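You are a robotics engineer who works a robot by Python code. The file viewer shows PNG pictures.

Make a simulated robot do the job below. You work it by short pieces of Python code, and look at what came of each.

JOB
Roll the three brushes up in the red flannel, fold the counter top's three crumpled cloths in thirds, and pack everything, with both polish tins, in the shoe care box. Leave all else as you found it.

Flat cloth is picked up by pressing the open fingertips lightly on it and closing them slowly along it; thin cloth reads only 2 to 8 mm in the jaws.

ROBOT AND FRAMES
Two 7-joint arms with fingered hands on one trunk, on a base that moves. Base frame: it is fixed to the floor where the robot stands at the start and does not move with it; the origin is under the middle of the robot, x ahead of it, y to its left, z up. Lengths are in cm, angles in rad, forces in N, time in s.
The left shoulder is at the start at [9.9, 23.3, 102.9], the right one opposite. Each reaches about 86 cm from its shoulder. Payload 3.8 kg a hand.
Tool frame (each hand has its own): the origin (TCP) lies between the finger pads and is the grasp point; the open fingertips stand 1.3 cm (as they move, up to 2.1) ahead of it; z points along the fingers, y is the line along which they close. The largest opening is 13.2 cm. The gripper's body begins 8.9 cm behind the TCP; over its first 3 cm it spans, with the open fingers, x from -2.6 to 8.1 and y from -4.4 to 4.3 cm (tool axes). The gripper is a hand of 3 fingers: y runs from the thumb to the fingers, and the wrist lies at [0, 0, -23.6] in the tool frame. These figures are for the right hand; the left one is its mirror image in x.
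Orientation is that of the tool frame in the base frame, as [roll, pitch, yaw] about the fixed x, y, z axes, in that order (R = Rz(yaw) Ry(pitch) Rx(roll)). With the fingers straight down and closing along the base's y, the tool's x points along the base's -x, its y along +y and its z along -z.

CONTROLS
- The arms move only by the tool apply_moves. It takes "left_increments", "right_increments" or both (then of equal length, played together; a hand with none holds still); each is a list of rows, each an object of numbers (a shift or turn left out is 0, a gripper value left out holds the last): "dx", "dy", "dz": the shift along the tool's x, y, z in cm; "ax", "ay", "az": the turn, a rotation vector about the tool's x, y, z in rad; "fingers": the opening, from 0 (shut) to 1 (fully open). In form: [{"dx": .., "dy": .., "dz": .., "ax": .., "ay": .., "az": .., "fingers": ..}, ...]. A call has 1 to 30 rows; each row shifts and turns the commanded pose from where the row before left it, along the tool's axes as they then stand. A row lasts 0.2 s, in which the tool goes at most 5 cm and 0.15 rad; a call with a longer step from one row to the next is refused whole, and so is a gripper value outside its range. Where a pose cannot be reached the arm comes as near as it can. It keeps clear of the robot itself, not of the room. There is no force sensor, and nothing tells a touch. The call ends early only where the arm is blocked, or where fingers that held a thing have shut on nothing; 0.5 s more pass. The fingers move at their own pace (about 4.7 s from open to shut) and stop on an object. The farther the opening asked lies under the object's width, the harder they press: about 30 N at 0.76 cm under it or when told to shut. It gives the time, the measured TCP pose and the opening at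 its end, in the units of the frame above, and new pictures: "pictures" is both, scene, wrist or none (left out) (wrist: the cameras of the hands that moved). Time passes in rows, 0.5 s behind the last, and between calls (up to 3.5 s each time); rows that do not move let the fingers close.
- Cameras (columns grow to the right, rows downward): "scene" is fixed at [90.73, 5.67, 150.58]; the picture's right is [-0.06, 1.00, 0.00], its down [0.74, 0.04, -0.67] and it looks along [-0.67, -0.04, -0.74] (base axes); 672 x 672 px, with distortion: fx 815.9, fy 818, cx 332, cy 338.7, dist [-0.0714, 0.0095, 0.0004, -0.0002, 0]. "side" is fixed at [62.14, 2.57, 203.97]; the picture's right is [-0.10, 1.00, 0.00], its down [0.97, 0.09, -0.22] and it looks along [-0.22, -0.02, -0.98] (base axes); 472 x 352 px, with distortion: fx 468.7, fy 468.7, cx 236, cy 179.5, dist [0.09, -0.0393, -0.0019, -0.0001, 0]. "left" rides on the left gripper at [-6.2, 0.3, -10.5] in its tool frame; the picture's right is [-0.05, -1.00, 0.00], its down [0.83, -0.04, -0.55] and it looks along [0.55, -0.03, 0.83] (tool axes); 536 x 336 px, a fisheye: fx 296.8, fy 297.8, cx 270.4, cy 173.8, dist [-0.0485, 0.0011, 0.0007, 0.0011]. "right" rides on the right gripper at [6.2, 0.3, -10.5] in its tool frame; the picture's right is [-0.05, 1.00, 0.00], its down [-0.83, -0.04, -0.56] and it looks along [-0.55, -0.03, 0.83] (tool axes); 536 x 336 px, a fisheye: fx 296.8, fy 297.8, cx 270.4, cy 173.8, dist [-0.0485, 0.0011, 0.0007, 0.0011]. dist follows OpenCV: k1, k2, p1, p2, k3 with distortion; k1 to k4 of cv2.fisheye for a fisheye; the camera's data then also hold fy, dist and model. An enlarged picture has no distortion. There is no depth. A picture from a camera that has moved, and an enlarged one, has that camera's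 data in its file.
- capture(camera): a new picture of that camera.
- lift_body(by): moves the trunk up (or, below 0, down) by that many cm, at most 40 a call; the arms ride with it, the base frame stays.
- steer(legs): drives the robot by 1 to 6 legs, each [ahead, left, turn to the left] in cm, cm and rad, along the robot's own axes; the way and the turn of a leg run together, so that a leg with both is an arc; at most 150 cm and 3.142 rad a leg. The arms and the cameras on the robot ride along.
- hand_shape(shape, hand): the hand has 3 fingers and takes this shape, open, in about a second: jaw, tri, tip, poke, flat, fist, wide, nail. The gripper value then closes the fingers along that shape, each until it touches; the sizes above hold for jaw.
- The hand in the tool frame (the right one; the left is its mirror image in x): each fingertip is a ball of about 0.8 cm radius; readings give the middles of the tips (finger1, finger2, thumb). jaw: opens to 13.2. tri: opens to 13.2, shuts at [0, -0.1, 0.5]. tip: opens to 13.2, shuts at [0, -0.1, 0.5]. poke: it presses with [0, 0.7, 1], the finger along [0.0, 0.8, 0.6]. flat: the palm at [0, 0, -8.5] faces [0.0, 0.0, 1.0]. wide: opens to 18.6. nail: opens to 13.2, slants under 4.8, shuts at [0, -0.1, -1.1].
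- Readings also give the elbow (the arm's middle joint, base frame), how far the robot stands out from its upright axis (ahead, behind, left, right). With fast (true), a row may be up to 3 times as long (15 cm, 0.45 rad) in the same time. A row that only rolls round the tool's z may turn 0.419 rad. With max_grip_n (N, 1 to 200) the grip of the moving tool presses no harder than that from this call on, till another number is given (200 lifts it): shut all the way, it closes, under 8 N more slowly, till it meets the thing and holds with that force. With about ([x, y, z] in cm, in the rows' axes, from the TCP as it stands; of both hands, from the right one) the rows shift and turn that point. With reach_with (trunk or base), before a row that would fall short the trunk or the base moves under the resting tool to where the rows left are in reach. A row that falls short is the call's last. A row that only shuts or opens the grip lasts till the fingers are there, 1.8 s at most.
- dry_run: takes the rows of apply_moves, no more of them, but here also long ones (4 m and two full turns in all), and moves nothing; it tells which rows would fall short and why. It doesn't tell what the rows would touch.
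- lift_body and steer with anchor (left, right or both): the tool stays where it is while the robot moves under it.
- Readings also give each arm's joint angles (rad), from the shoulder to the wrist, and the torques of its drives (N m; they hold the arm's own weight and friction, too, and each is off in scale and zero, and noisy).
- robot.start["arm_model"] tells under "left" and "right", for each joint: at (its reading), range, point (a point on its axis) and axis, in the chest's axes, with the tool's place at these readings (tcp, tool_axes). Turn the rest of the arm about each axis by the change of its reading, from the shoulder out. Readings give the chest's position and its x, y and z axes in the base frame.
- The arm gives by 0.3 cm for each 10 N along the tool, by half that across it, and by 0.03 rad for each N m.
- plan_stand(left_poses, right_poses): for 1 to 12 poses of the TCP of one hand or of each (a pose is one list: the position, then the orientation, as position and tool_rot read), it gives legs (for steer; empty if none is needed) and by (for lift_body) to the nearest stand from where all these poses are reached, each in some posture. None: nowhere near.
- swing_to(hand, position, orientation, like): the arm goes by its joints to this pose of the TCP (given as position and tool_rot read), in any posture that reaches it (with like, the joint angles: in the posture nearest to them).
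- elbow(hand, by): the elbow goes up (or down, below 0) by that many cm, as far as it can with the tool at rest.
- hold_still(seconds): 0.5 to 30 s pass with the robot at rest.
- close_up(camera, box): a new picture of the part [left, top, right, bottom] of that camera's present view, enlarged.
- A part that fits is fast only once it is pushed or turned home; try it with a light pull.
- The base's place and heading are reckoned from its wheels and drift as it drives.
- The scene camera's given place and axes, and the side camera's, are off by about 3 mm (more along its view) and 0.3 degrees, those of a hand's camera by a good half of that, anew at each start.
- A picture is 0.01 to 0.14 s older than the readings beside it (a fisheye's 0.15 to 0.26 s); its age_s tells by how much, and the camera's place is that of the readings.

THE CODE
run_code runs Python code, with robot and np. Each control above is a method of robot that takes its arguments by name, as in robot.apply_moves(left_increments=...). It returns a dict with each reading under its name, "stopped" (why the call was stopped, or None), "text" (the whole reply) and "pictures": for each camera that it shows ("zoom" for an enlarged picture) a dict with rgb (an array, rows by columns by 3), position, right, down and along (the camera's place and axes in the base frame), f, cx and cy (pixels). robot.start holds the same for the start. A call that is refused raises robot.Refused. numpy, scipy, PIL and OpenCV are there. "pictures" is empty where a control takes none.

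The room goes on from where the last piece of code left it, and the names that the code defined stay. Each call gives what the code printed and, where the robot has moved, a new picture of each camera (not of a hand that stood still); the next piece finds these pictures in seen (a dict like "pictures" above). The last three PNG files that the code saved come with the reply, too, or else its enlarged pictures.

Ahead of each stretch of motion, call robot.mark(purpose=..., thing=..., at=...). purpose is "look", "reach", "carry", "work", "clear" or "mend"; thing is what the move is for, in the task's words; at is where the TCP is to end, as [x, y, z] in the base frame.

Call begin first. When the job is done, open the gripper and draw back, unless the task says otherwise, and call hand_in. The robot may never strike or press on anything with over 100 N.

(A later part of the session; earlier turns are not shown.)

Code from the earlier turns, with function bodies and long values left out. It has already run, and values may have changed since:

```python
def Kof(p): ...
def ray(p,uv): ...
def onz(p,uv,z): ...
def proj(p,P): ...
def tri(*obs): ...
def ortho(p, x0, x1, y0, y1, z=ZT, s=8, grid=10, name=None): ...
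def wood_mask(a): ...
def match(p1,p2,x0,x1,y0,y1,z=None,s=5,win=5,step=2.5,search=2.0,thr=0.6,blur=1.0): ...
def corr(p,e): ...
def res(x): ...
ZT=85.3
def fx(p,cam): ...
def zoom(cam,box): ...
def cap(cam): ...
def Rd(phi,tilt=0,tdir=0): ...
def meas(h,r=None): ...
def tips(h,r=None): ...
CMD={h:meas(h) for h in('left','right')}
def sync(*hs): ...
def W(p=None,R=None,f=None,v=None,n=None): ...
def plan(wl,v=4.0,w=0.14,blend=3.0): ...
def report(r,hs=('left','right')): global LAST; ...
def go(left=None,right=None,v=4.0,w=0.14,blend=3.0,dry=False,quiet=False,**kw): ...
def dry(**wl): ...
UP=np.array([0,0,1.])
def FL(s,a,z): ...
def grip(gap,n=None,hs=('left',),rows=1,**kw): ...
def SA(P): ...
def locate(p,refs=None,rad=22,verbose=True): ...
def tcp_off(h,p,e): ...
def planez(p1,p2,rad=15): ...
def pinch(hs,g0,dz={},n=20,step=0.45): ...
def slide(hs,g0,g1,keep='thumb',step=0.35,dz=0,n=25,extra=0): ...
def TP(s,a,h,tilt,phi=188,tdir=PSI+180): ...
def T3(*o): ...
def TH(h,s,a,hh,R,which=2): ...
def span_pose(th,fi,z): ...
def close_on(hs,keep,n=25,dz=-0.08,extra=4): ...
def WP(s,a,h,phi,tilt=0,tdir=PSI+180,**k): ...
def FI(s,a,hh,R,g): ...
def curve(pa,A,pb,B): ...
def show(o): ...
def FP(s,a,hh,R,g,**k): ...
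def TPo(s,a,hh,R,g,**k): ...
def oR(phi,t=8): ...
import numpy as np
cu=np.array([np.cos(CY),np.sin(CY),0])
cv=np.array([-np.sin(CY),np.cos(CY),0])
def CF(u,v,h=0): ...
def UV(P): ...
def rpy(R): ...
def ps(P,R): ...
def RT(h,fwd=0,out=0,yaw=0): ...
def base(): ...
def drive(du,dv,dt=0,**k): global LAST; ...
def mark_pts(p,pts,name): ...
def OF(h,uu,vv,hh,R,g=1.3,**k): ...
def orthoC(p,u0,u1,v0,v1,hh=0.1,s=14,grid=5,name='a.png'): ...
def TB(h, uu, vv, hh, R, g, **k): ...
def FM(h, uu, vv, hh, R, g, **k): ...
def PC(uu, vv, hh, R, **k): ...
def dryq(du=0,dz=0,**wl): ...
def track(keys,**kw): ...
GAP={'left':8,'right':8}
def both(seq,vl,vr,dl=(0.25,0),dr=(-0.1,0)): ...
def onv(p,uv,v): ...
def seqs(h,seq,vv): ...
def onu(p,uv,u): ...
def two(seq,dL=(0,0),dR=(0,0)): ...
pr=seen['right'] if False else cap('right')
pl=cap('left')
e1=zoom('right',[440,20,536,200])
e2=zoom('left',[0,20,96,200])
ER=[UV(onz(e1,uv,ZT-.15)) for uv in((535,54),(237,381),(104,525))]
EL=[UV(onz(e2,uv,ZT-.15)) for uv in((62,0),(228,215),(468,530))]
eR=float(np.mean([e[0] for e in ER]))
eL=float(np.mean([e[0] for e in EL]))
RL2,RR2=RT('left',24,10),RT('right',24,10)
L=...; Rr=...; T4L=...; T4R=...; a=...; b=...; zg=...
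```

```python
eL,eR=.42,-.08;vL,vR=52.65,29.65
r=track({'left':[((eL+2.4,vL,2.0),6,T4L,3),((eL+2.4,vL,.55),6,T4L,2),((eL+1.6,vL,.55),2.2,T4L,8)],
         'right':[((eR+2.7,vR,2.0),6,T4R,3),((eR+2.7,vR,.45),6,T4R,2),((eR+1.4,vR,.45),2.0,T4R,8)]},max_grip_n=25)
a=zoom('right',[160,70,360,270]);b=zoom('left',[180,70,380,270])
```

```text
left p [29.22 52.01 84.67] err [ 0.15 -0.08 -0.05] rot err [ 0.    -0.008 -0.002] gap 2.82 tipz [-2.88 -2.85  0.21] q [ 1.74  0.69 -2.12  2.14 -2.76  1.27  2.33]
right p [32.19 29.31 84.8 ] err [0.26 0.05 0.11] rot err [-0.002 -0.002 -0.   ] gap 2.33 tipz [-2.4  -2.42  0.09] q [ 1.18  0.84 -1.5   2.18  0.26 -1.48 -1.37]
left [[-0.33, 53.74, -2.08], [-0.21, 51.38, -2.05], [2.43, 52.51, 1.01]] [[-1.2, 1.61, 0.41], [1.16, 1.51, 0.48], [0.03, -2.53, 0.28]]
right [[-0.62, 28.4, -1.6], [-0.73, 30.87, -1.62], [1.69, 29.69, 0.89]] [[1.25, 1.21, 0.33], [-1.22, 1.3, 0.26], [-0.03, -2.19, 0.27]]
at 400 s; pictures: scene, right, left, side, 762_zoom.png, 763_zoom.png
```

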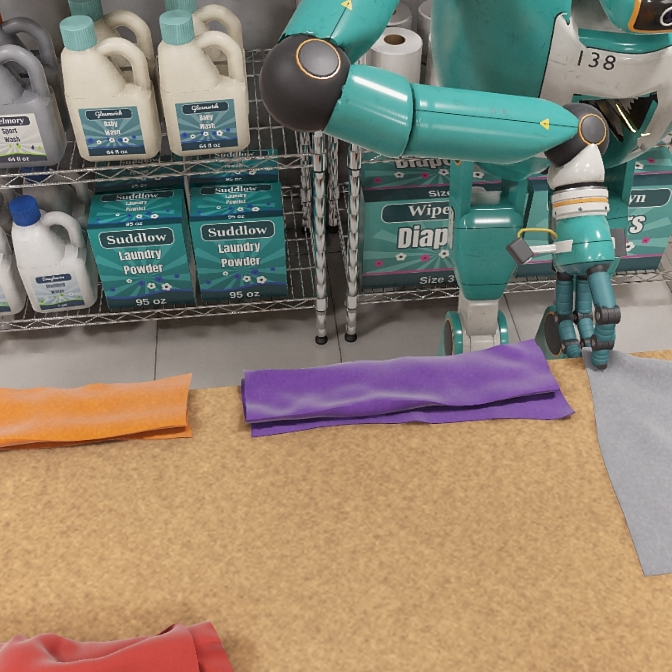

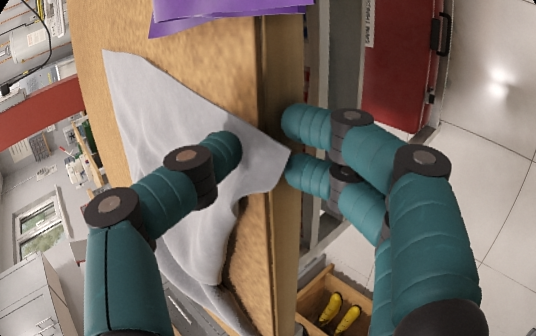

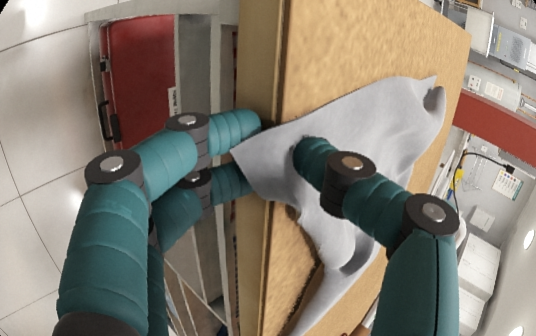

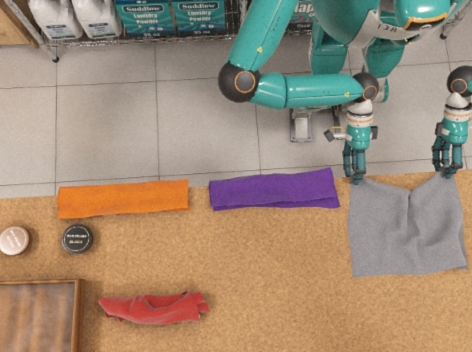

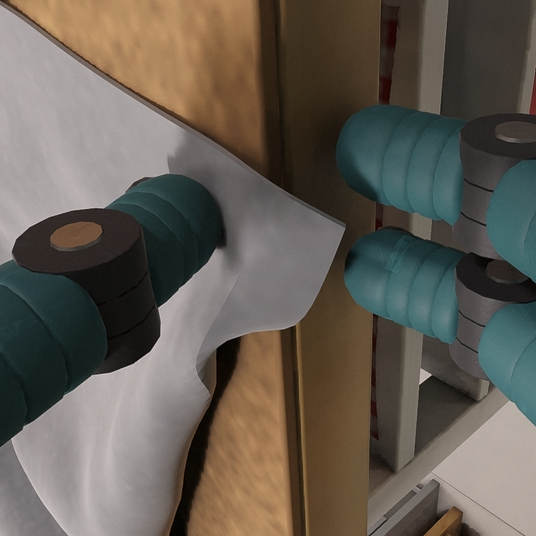

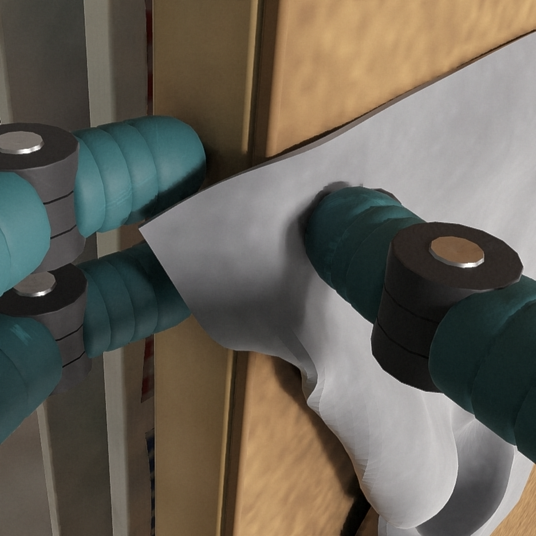

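```python
r=track({'left':[((eL+.9,vL,.6),1.4,T4L,3),((eL+.4,vL,1.15),0,T4L,2),((eL-.2,vL,1.0),0,T4L,3),((eL-.2,vL,1.0),0,T4L,3)],
         'right':[((eR+.4,vR,.5),1.3,T4R,3),((eR-.0,vR,.75),0,T4R,2),((eR-.25,vR,.9),0,T4R,3),((eR-.25,vR,.9),0,T4R,3)]},max_grip_n=15)
a=zoom('right',[170,70,370,240]);b=zoom('left',[170,70,370,240])
```

```text
left p [28.16 51.89 85.87] err [ 0.12 -0.05 -0.09] rot err [-0.    -0.004 -0.002] gap 0.31 tipz [-0.43 -0.8   0.25] q [ 1.76  0.7  -2.12  2.19 -2.74  1.3   2.34]
right p [31.11 29.16 85.84] err [ 0.13  0.04 -0.02] rot err [-0.003  0.004  0.002] gap 0.09 tipz [-0.4  -0.33  0.57] q [ 1.18  0.85 -1.49  2.22  0.28 -1.51 -1.36]
left [[-0.43, 53.73, 0.37], [-0.53, 51.35, -0.0], [0.2, 52.67, 1.05]] [[-1.15, 0.04, 0.25], [1.23, 0.37, 0.44], [-0.09, -0.89, 0.23]]
right [[-0.6, 28.46, 0.4], [-0.64, 30.9, 0.47], [-0.08, 29.68, 1.37]] [[1.21, -0.25, 0.46], [-1.23, -0.28, 0.39], [-0.01, -1.31, 0.16]]
at 403 s; pictures: scene, right, left, side, 766_zoom.png, 767_zoom.png
```

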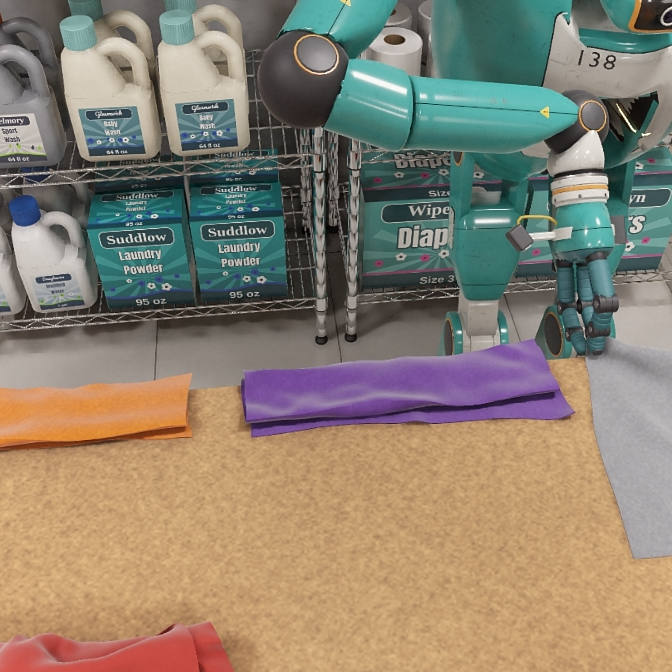

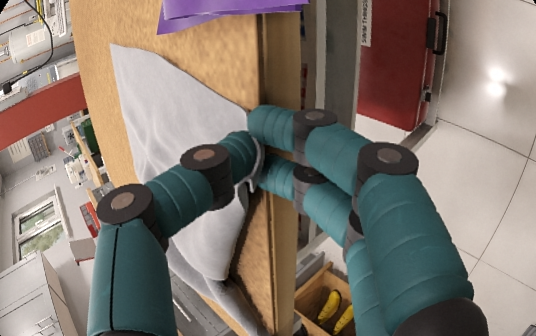

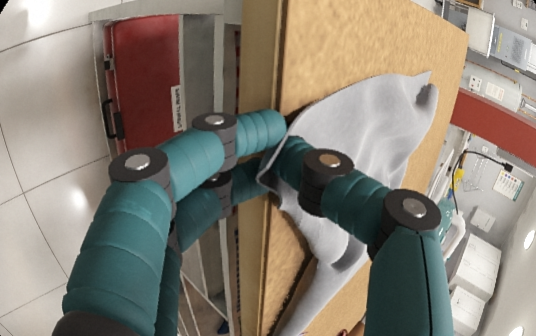

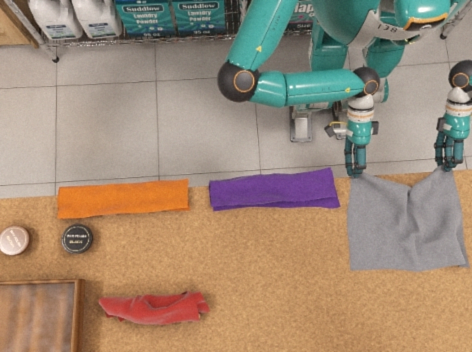

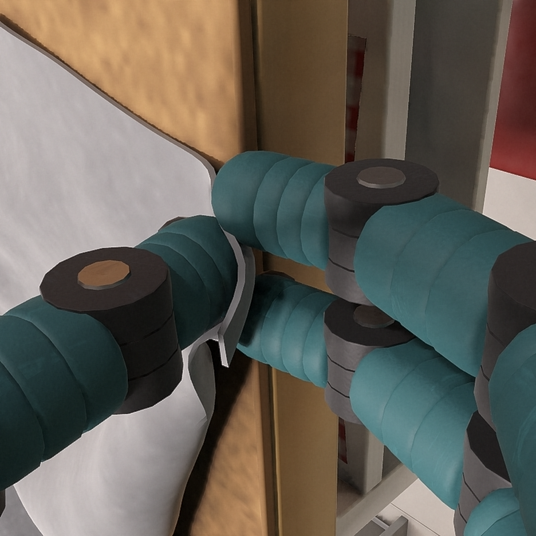

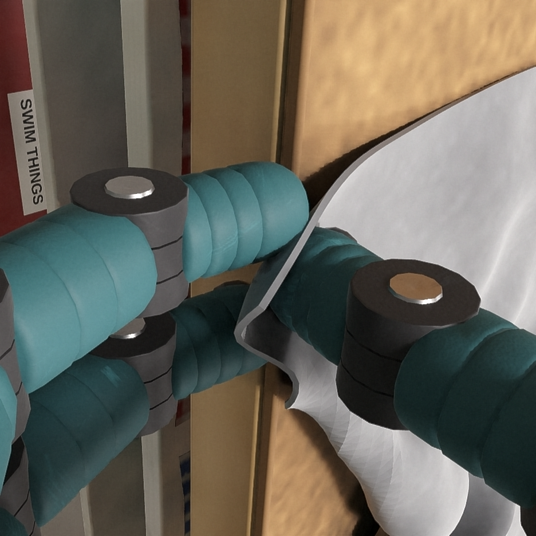

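```python
robot.mark(purpose='work',thing='grey cloth',at=CF(9,57.5,28).tolist())
L=[W(CMD['left'][0]-.3*cu+1.2*UP,T4L,v=.6),PC(2,54.5,10,RT('left',28)),PC(7,56.5,20,RT('left',15)),PC(9.4,57.5,28,RT('left',10))]
Rr=[W(CMD['right'][0]-.3*cu+1.2*UP,T4R),PC(1.6,29.6,10,RT('right',28)),PC(6.6,29.4,20,RT('right',15)),PC(9,29.2,28,RT('right',10))]
if dryq(left=L,right=Rr):
    r=go(left=L,right=Rr,v=2.2,blend=2);print(r['left_fingertips'],r['right_fingertips'])
    a=zoom('right',[170,110,370,335]);b=zoom('left',[170,110,370,335])
```

```text
ok
left p [ 37.26  58.16 113.52] err [ 0.05 -0.09 -0.22] rot err [-0.004  0.002 -0.002] gap 0.0 tipz [26.95 26.93 27.21] q [ 2.22  0.92 -1.88  1.35 -1.05  1.35  0.74]
right p [ 41.28  30.21 113.69] err [ 0.18 -0.   -0.05] rot err [0.003 0.    0.004] gap 0.06 tipz [27.32 27.26 27.66] q [ 1.8   0.81 -1.09  1.33  1.59 -1.76 -2.22]
[[-1.25, 0.15, 0.45], [1.23, 0.37, 0.44], [0.0, -0.86, 0.36]] [[1.11, -0.13, 0.29], [-1.23, -0.28, 0.39], [-0.01, -1.31, 0.16]]
at 407 s; pictures: scene, right, left, side, 771_zoom.png, 772_zoom.png
```

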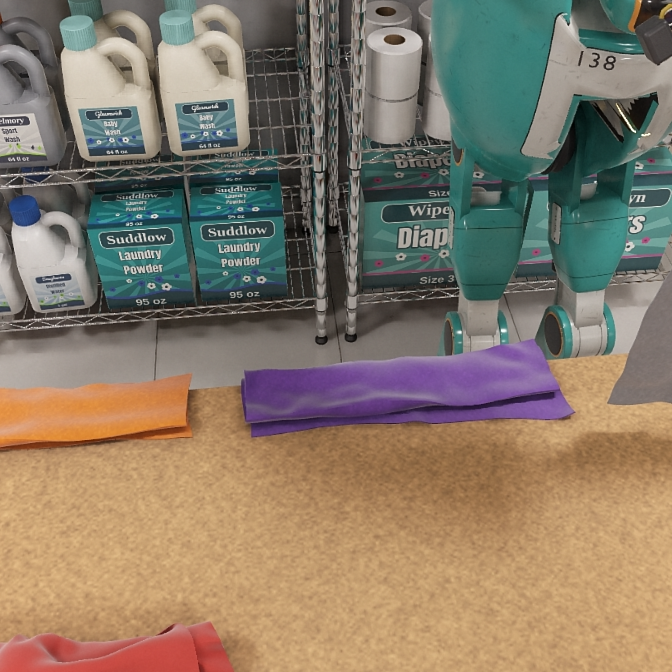

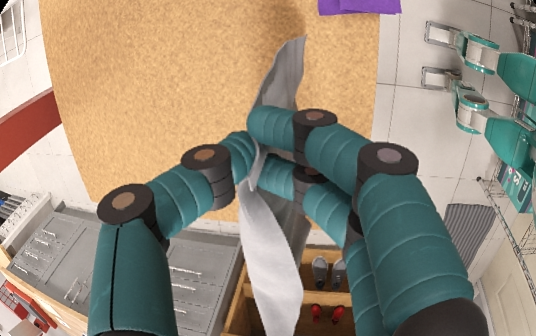

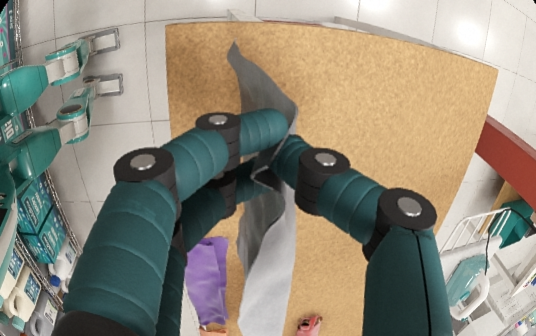

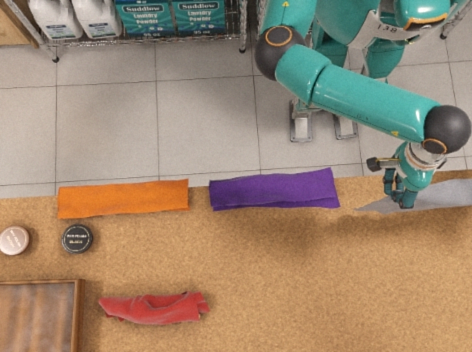

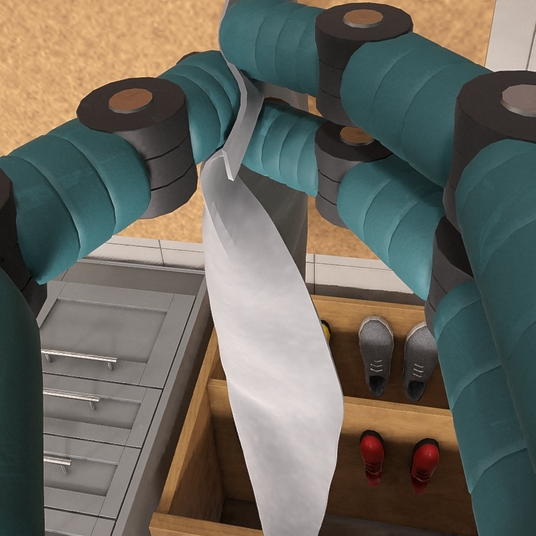

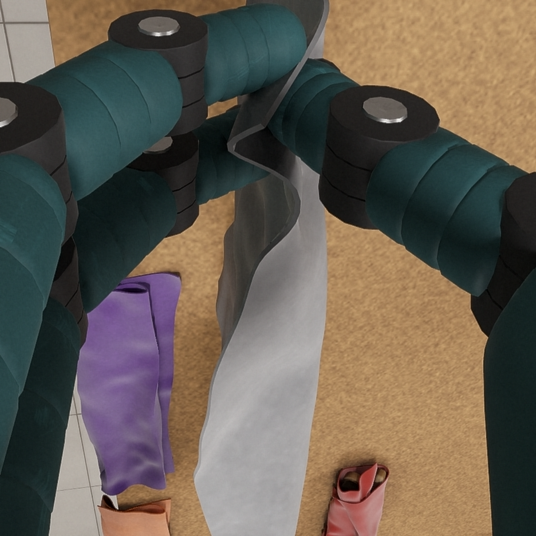

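```python
pr=seen['right'];pl=seen['left']
X,e=tri((cap('scene'),(608,404)),(cap('side'),(353,210)));print(UV(X),e,UV(onz(pr,(305,35),X[2])),UV(onz(pl,(234,41),X[2])))
print('edge',UV(onz(pr,(380,60),ZT)),UV(onz(pl,(167,80),ZT)),'end',UV(onz(pl,(166,25),ZT)),'purple',UV(onz(pr,(319,14),ZT)))
```

```text
[ 9.17 28.7   3.75] [0.08, 0.08] [ 9.27 27.25  3.75] [ 9.39 58.52  3.75]
edge [-0.39 30.51  0.  ] [ 0.65 53.08  0.  ] end [ 0.83 60.64  0.  ] purple [ 7.68 24.82  0.  ]
at 410 s; pictures: none, as the robot has not moved
```

```python
eL,eR=.5,-.15;vL,vR=58.6,29.2
a_=two([(8.5,24.6,10),(6.5,22.6,10),(1.5,19.7,10),(-4.6,18.5,10)])
if dryq(**a_):
    r=go(**a_,v=1.4,blend=2);print(r['left_fingertips'],r['right_fingertips'])
    pd=cap('side');orthoC(pd,-8,20,18,66,s=16,name='a.png')
```

```text
ok
left p [ 23.79  57.25 104.04] err [ 0.09 -0.04 -0.2 ] rot err [-0.     0.002 -0.002] gap 0.0 tipz [17.47 17.44 17.73] q [ 2.26  1.16 -1.99  2.07 -1.29  1.08  1.19]
right p [ 27.66  28.14 104.09] err [ 0.15  0.01 -0.15] rot err [-0.003  0.004  0.002] gap 0.06 tipz [17.73 17.65 18.05] q [ 1.59  1.   -1.09  2.05  1.58 -1.66 -1.75]
[[-1.25, 0.15, 0.45], [1.23, 0.37, 0.44], [0.0, -0.86, 0.36]] [[1.11, -0.13, 0.29], [-1.23, -0.28, 0.39], [-0.01, -1.31, 0.16]]
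at 414 s; pictures: scene, right, left, side, a.png
```

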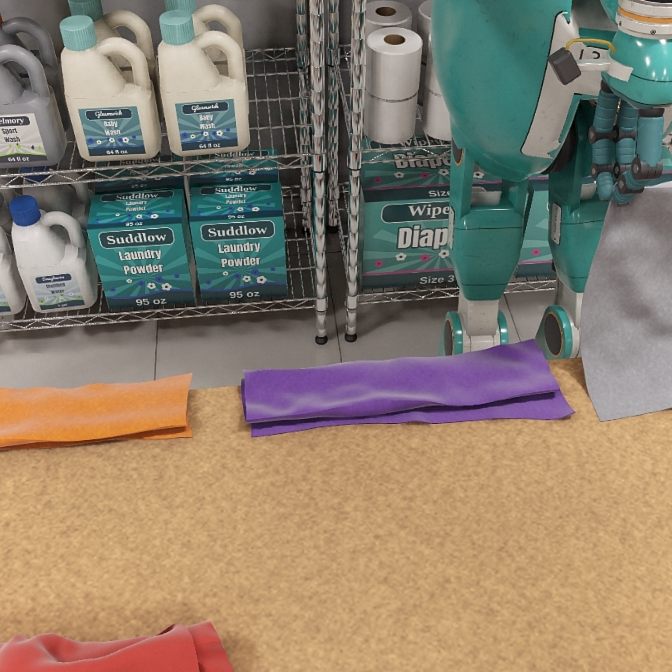

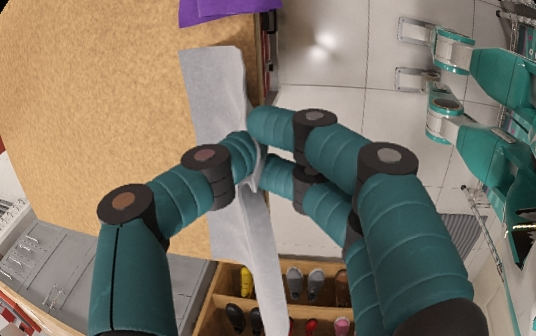

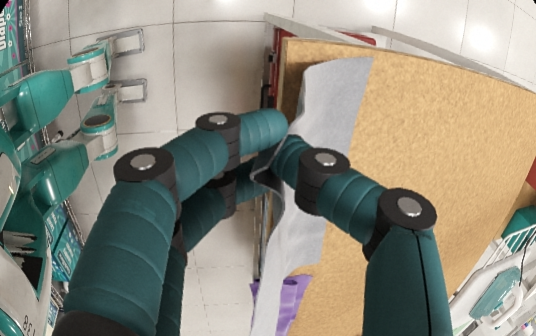

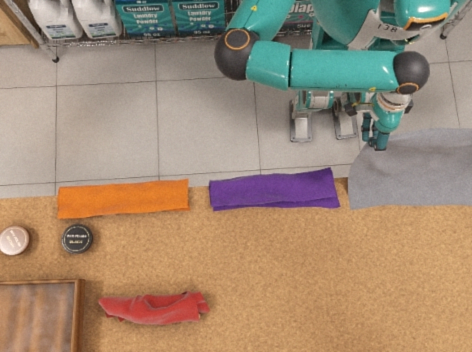

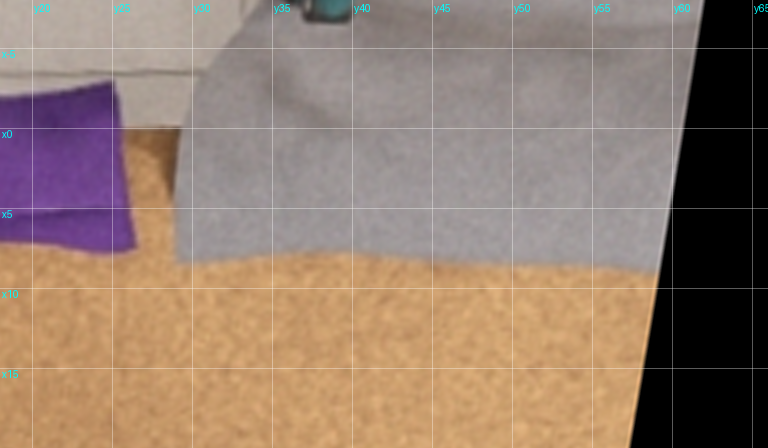

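```python
S=cap('side');L=cap('left');Rr=cap('right')
from PIL import Image
Image.fromarray(np.hstack([L['rgb'],Rr['rgb']])).save('w.png')
orthoC(S,-15,30,15,65,0.3,s=16,name='a.png')
Image.fromarray(S['rgb']).resize((944,704)).save('s.png')
print(UV(tips('left')),UV(tips('right')))
```

```text
[[-4.16 59.79 18.27]
 [-4.38 57.32 18.24]
 [-3.18 58.54 18.53]] [[-4.5  28.07 18.53]
 [-4.34 30.41 18.45]
 [-3.36 29.2  18.85]]
at 414 s; pictures: w.png, a.png, s.png
```

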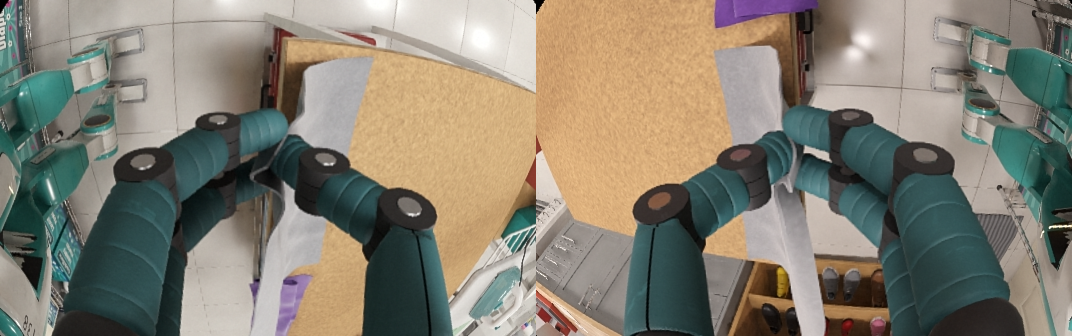

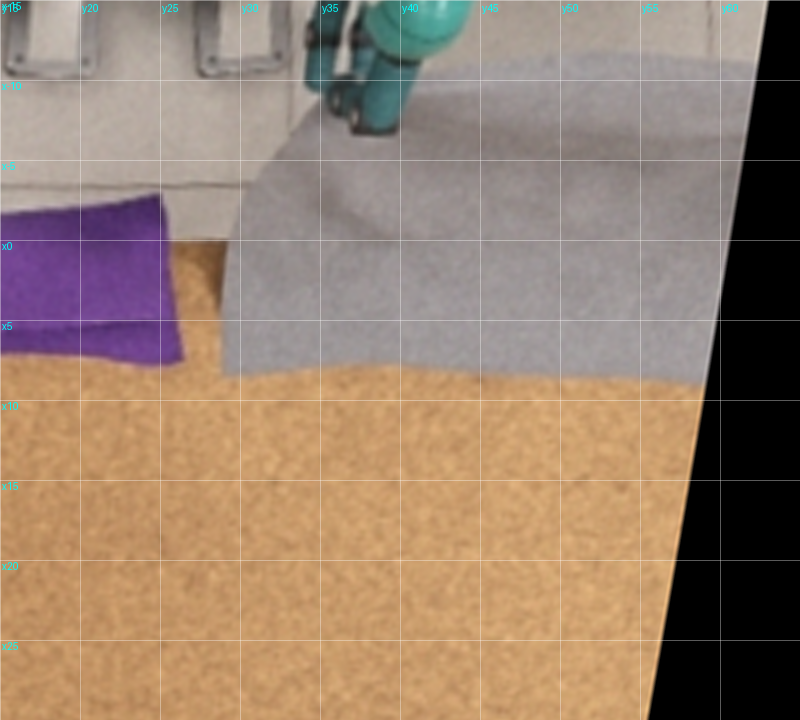

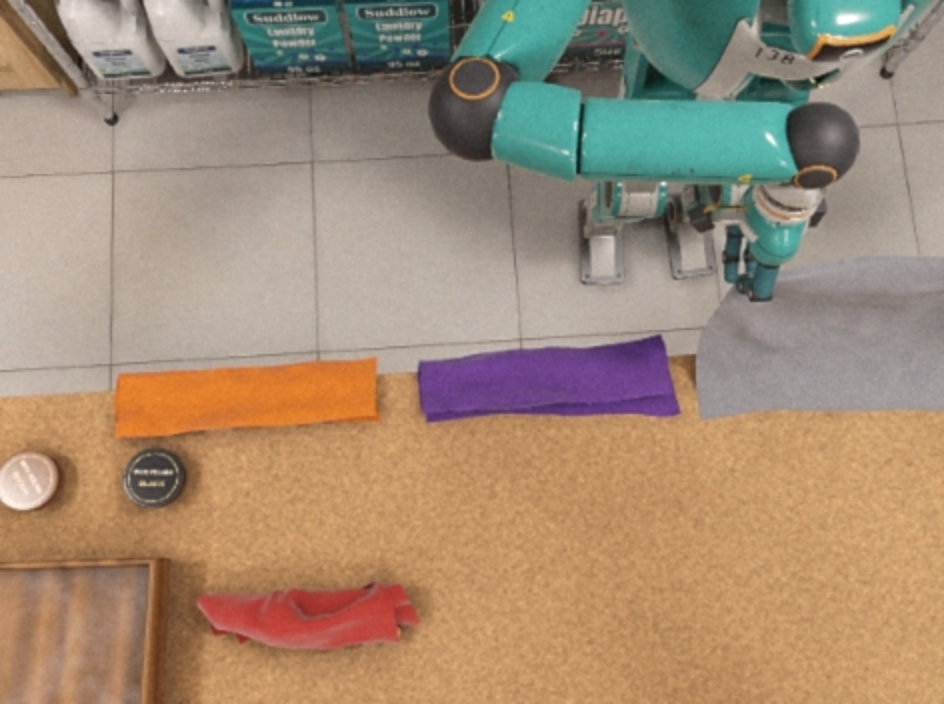

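```python
robot.mark(purpose='work',thing='grey cloth',at=CF(eL-4.6,vL,20.3).tolist())
r=go(**two([(-4.6,19.9,10)],dL=(0,.4)),v=.8)
S=cap('side');L=cap('left');Rr=cap('right')
Image.fromarray(np.hstack([L['rgb'],Rr['rgb']])).save('w.png')
orthoC(S,-15,20,15,65,0.3,s=16,name='a.png')
```

```text
left p [ 23.72  57.19 105.84] err [ 0.02 -0.1  -0.2 ] rot err [-0.     0.002 -0.002] gap 0.0 tipz [19.27 19.24 19.53] q [ 2.28  1.17 -1.96  2.06 -1.25  1.12  1.16]
right p [ 27.63  28.1  105.54] err [ 0.12 -0.03 -0.1 ] rot err [-0.003  0.004  0.002] gap 0.06 tipz [19.18 19.1  19.5 ] q [ 1.61  1.   -1.07  2.04  1.61 -1.68 -1.75]
at 415 s; pictures: scene, right, left, side, w.png, a.png
```

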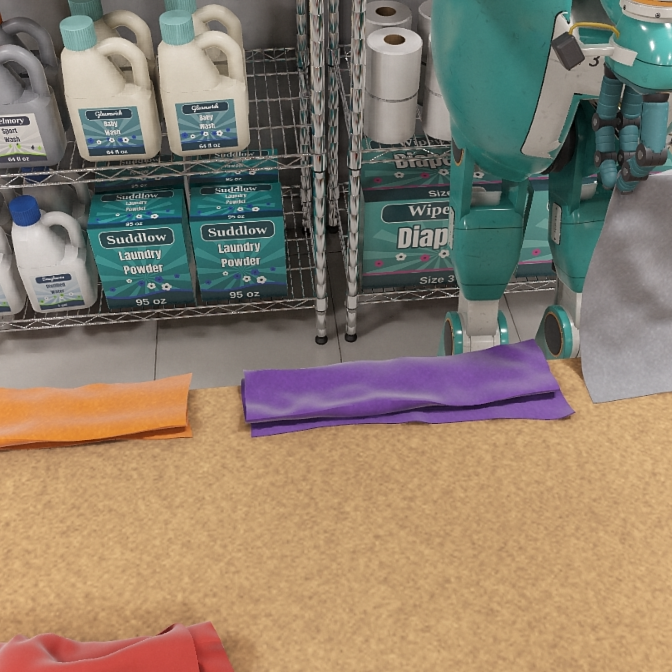

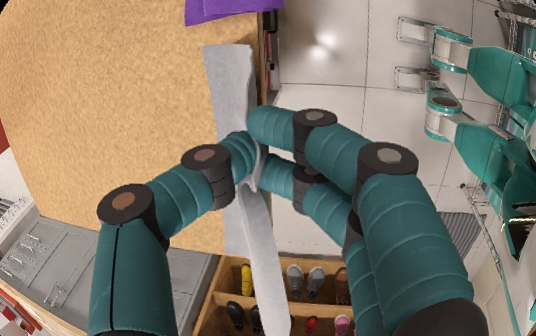

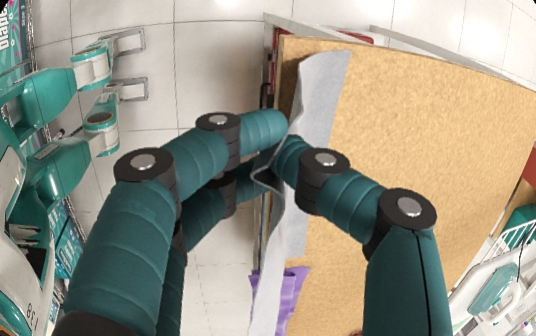

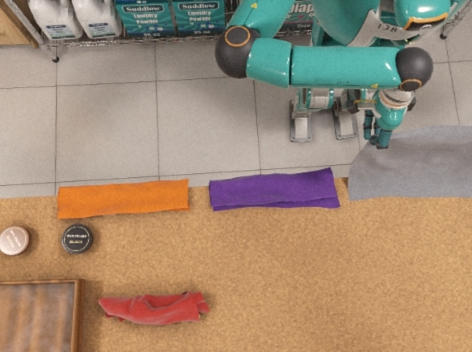

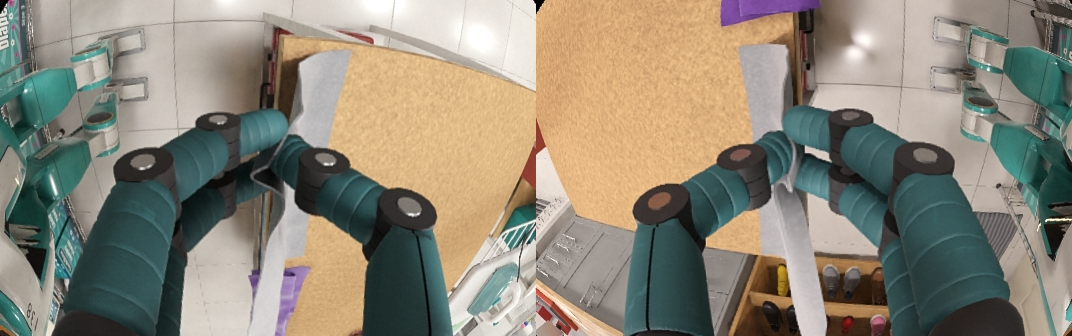

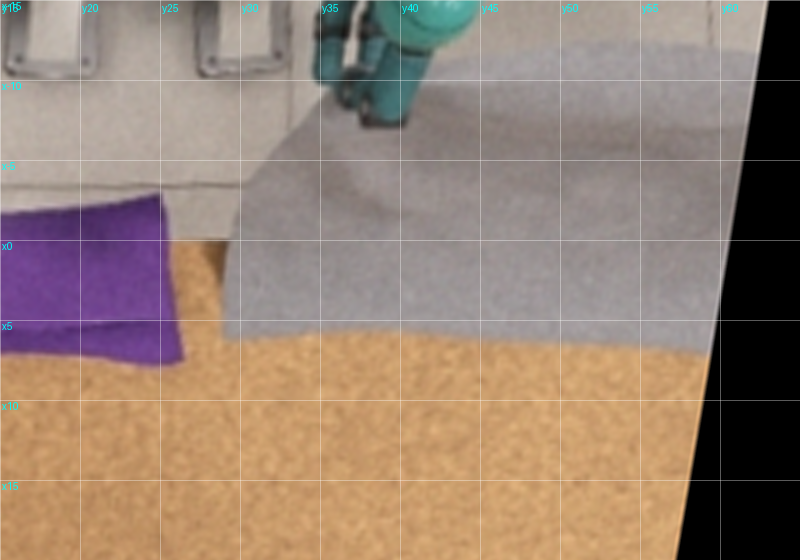

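```python
robot.mark(purpose='work',thing='grey cloth',at=CF(eL+8.9,vL,5.8).tolist())
r=go(**two([(-4.6,19.9,10)],dL=(0,.8)),v=.8,quiet=True)
r=go(**two([(-3.4,13.2,10),(2.2,12.3,8),(6.4,9.2,6),(8.9,5.8,6)]),v=1.3)
S=cap('side');L=cap('left');Rr=cap('right')
Image.fromarray(np.hstack([L['rgb'],Rr['rgb']])).save('w.png')
orthoC(S,-15,20,15,65,0.3,s=16,name='a.png')
```

```text
left p [37.19 59.22 91.37] err [ 0.12 -0.12 -0.18] rot err [-0.002 -0.002 -0.002] gap 0.0 tipz [4.8 4.8 5. ] q [ 1.88  0.81 -1.98  1.41 -1.22  1.    0.83]
right p [41.04 30.18 91.47] err [ 0.16 -0.   -0.08] rot err [-0.002 -0.001  0.004] gap 0.03 tipz [5.1  5.01 5.35] q [ 1.47  0.74 -1.24  1.4   1.41 -1.46 -2.18]
at 420 s; pictures: scene, right, left, side, w.png, a.png
```

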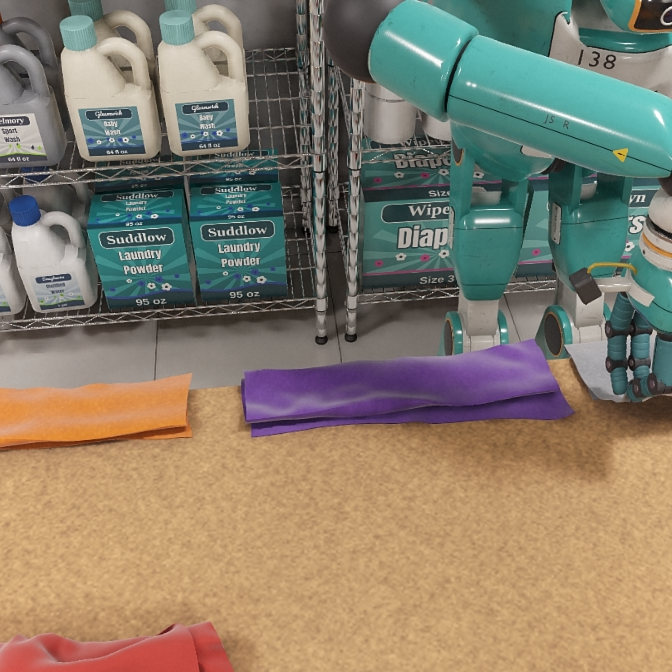

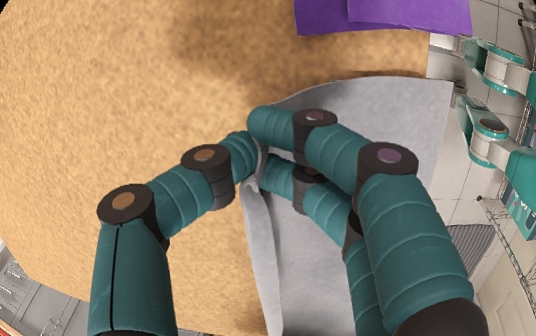

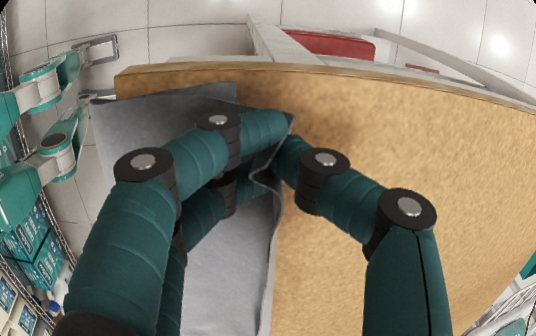

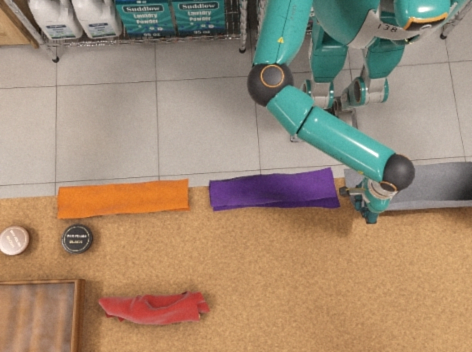

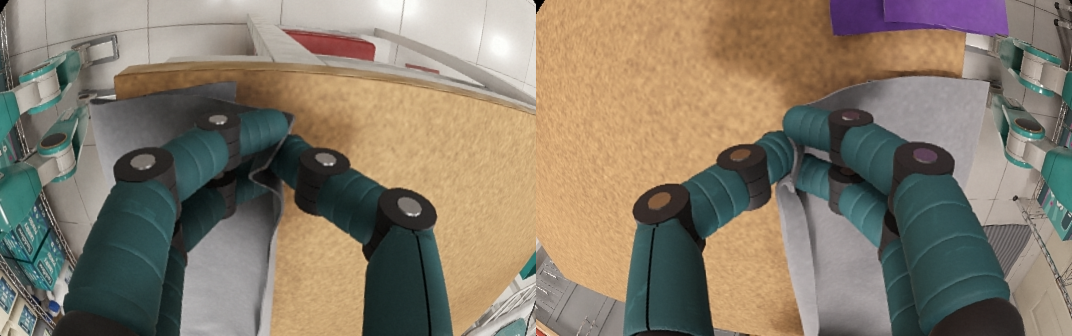

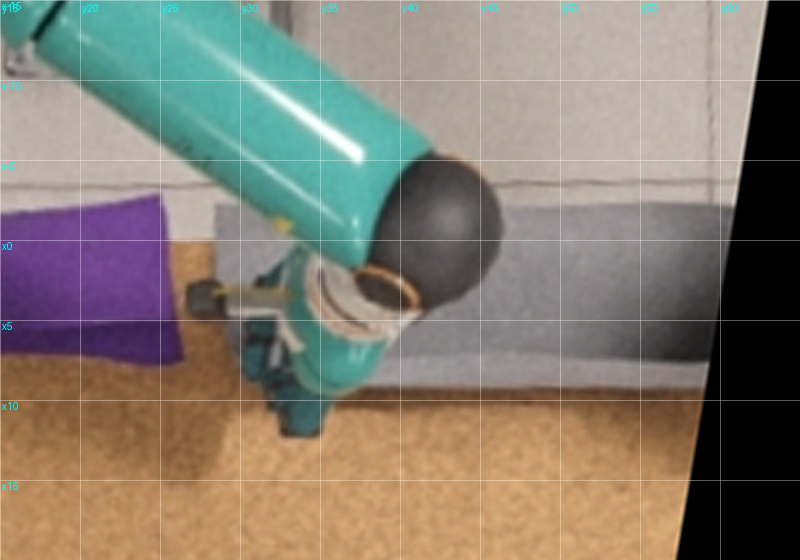

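```python
robot.mark(purpose='work',thing='grey cloth',at=CF(eL,vL,2.5).tolist())
r=go(**two([(8.3,5.2,8),(5.7,6.2,18),(2.5,5,34),(0,2.5,45)]),v=1.2,w=.1)
S=cap('side');L=cap('left');Rr=cap('right')
Image.fromarray(np.hstack([L['rgb'],Rr['rgb']])).save('w.png')
orthoC(S,-15,20,15,65,0.3,s=16,name='a.png')
```

```text
left p [28.04 57.81 87.97] err [ 0.03 -0.14 -0.15] rot err [-0.003 -0.001 -0.002] gap 0.0 tipz [1.44 1.32 2.36] q [ 1.79  0.93 -2.16  2.27 -2.79  1.17  2.25]
right p [31.89 28.8  87.97] err [ 0.07  0.01 -0.15] rot err [-0.002 -0.002 -0.003] gap 0.03 tipz [1.76 1.79 2.55] q [ 1.22  0.89 -1.45  2.25  0.36 -1.51 -1.39]
at 423 s; pictures: scene, right, left, side, w.png, a.png
```

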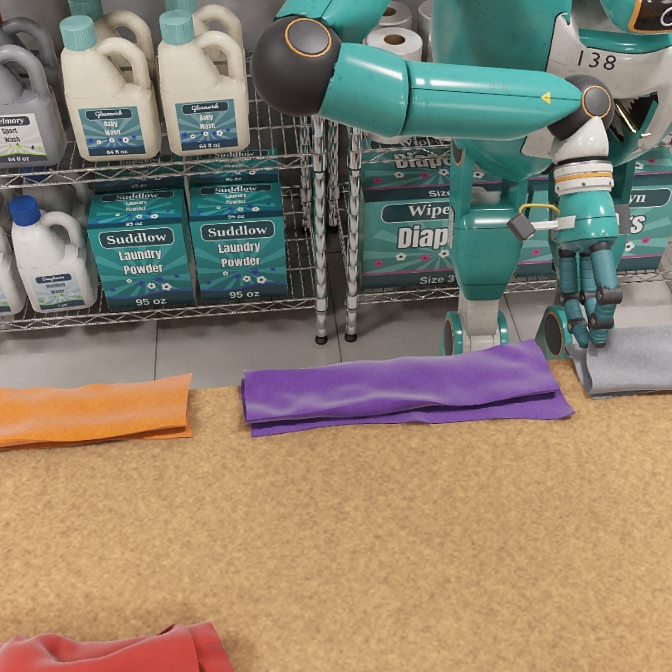

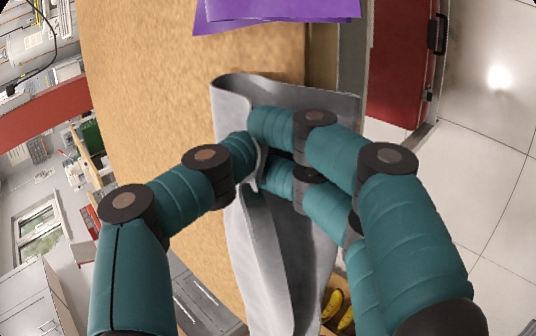

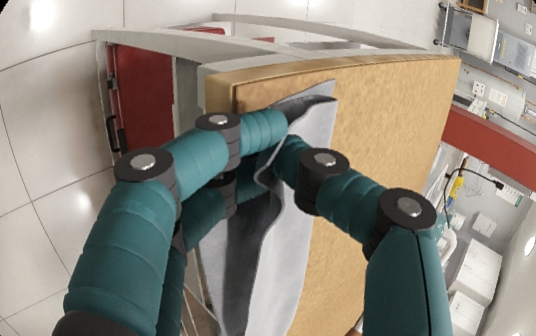

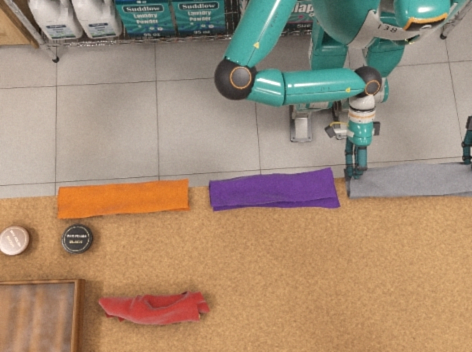

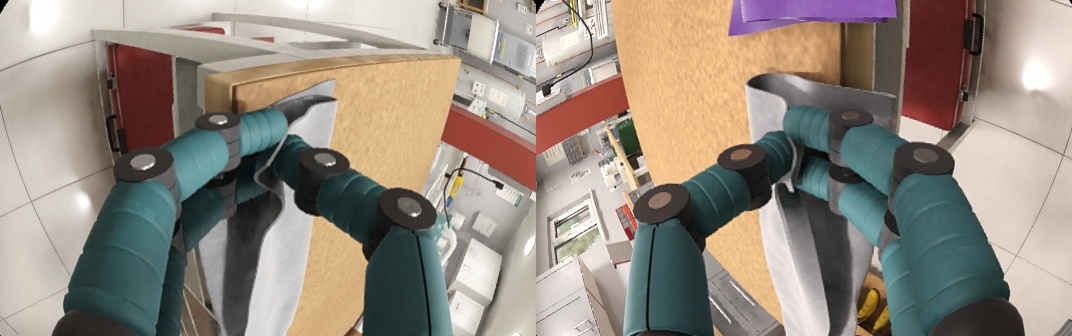

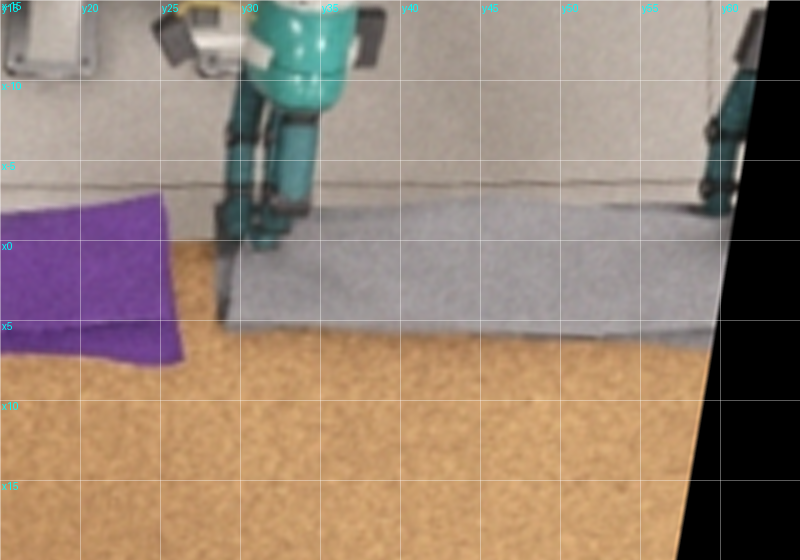

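```python
p,R=CMD['right']
p1=p-0.5*R[:,1]-.45*UP-.3*cu
robot.mark(purpose='clear',thing='grey cloth',at=(p1-3.3*cv+1.0*UP-.6*cu).tolist())
r=go(right=[W(p1,R,f=1.8,n=4),W(p1-1.6*cv-.2*cu,R),W(p1-3.3*cv+1.0*UP-.6*cu,R)],v=.8,blend=.5)
S=cap('side');Rr=cap('right');L=cap('left')
Image.fromarray(np.hstack([L['rgb'],Rr['rgb']])).save('w.png')
orthoC(S,-15,20,15,65,0.3,s=16,name='a.png');print(UV(tips('right')))
```

```text
right p [31.85 25.45 88.88] err [ 0.07  0.   -0.14] rot err [ 0.    -0.002 -0.003] gap 1.77 tipz [1.23 1.08 3.77] q [ 1.2   1.01 -1.44  2.32  0.36 -1.46 -1.41]
[[-1.74 24.69  2.03]
 [-1.72 27.13  1.88]
 [ 0.63 25.82  4.57]]
at 426 s; pictures: scene, right, side, w.png, a.png
```

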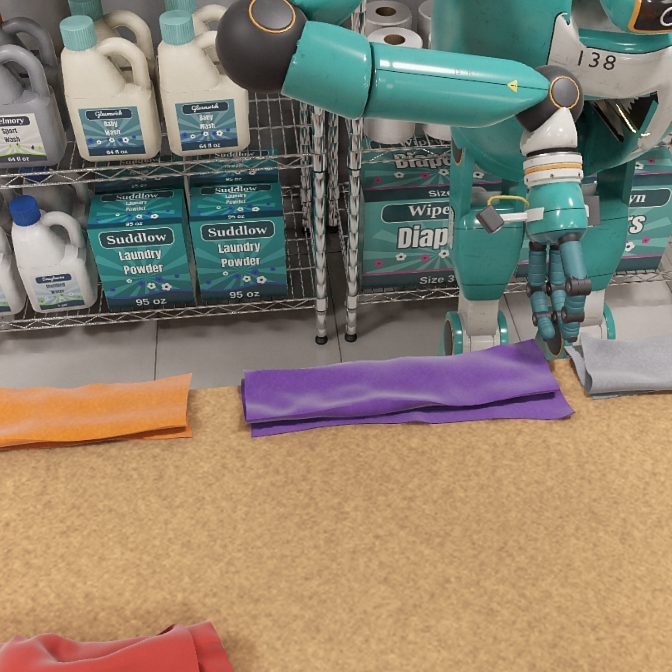

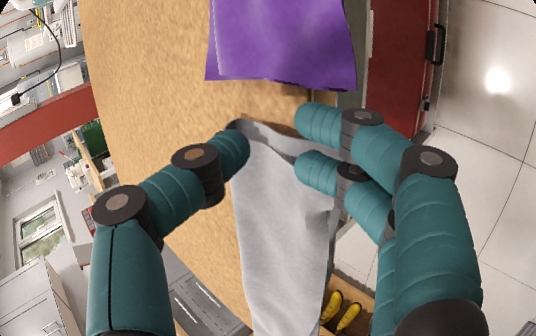

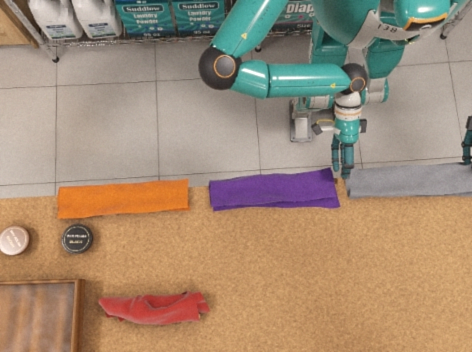

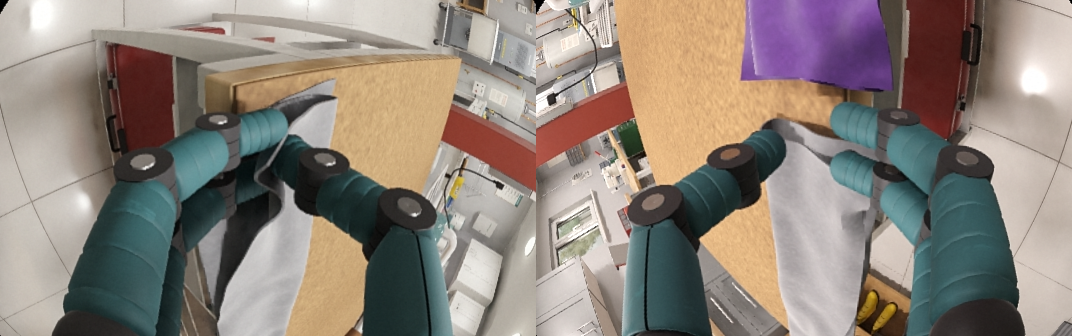

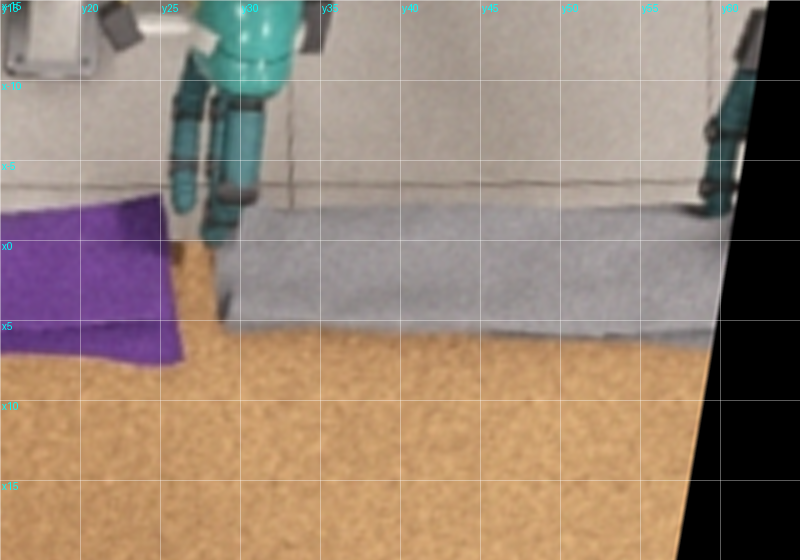

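```python
p,R=CMD['left']
p1=p-0.5*R[:,1]-.3*UP-.3*cu
robot.mark(purpose='clear',thing='grey cloth',at=(p1+4.6*cv+.3*UP-.8*cu).tolist())
r=go(left=[W(p1,R,f=1.8,n=4),W(p1+2.6*cv-.2*cu,R),W(p1+4.6*cv+.3*UP-.8*cu,R)],v=.8,blend=.5)
S=cap('side');Rr=cap('right');L=cap('left')
Image.fromarray(np.hstack([L['rgb'],Rr['rgb']])).resize((2144,672)).save('w.png')
orthoC(S,-15,20,15,65,0.3,s=16,name='a.png');print(UV(tips('left')))
```

```text
left p [26.65 62.24 88.35] err [ 0.08 -0.15 -0.12] rot err [-0.002 -0.    -0.002] gap 1.89 tipz [0.66 0.73 3.17] q [ 1.66  1.14 -2.07  2.32 -2.86  1.14  2.08]
[[-1.45 64.23  1.46]
 [-1.41 61.86  1.53]
 [ 1.05 63.02  3.97]]
at 429 s; pictures: scene, left, side, a.png
```

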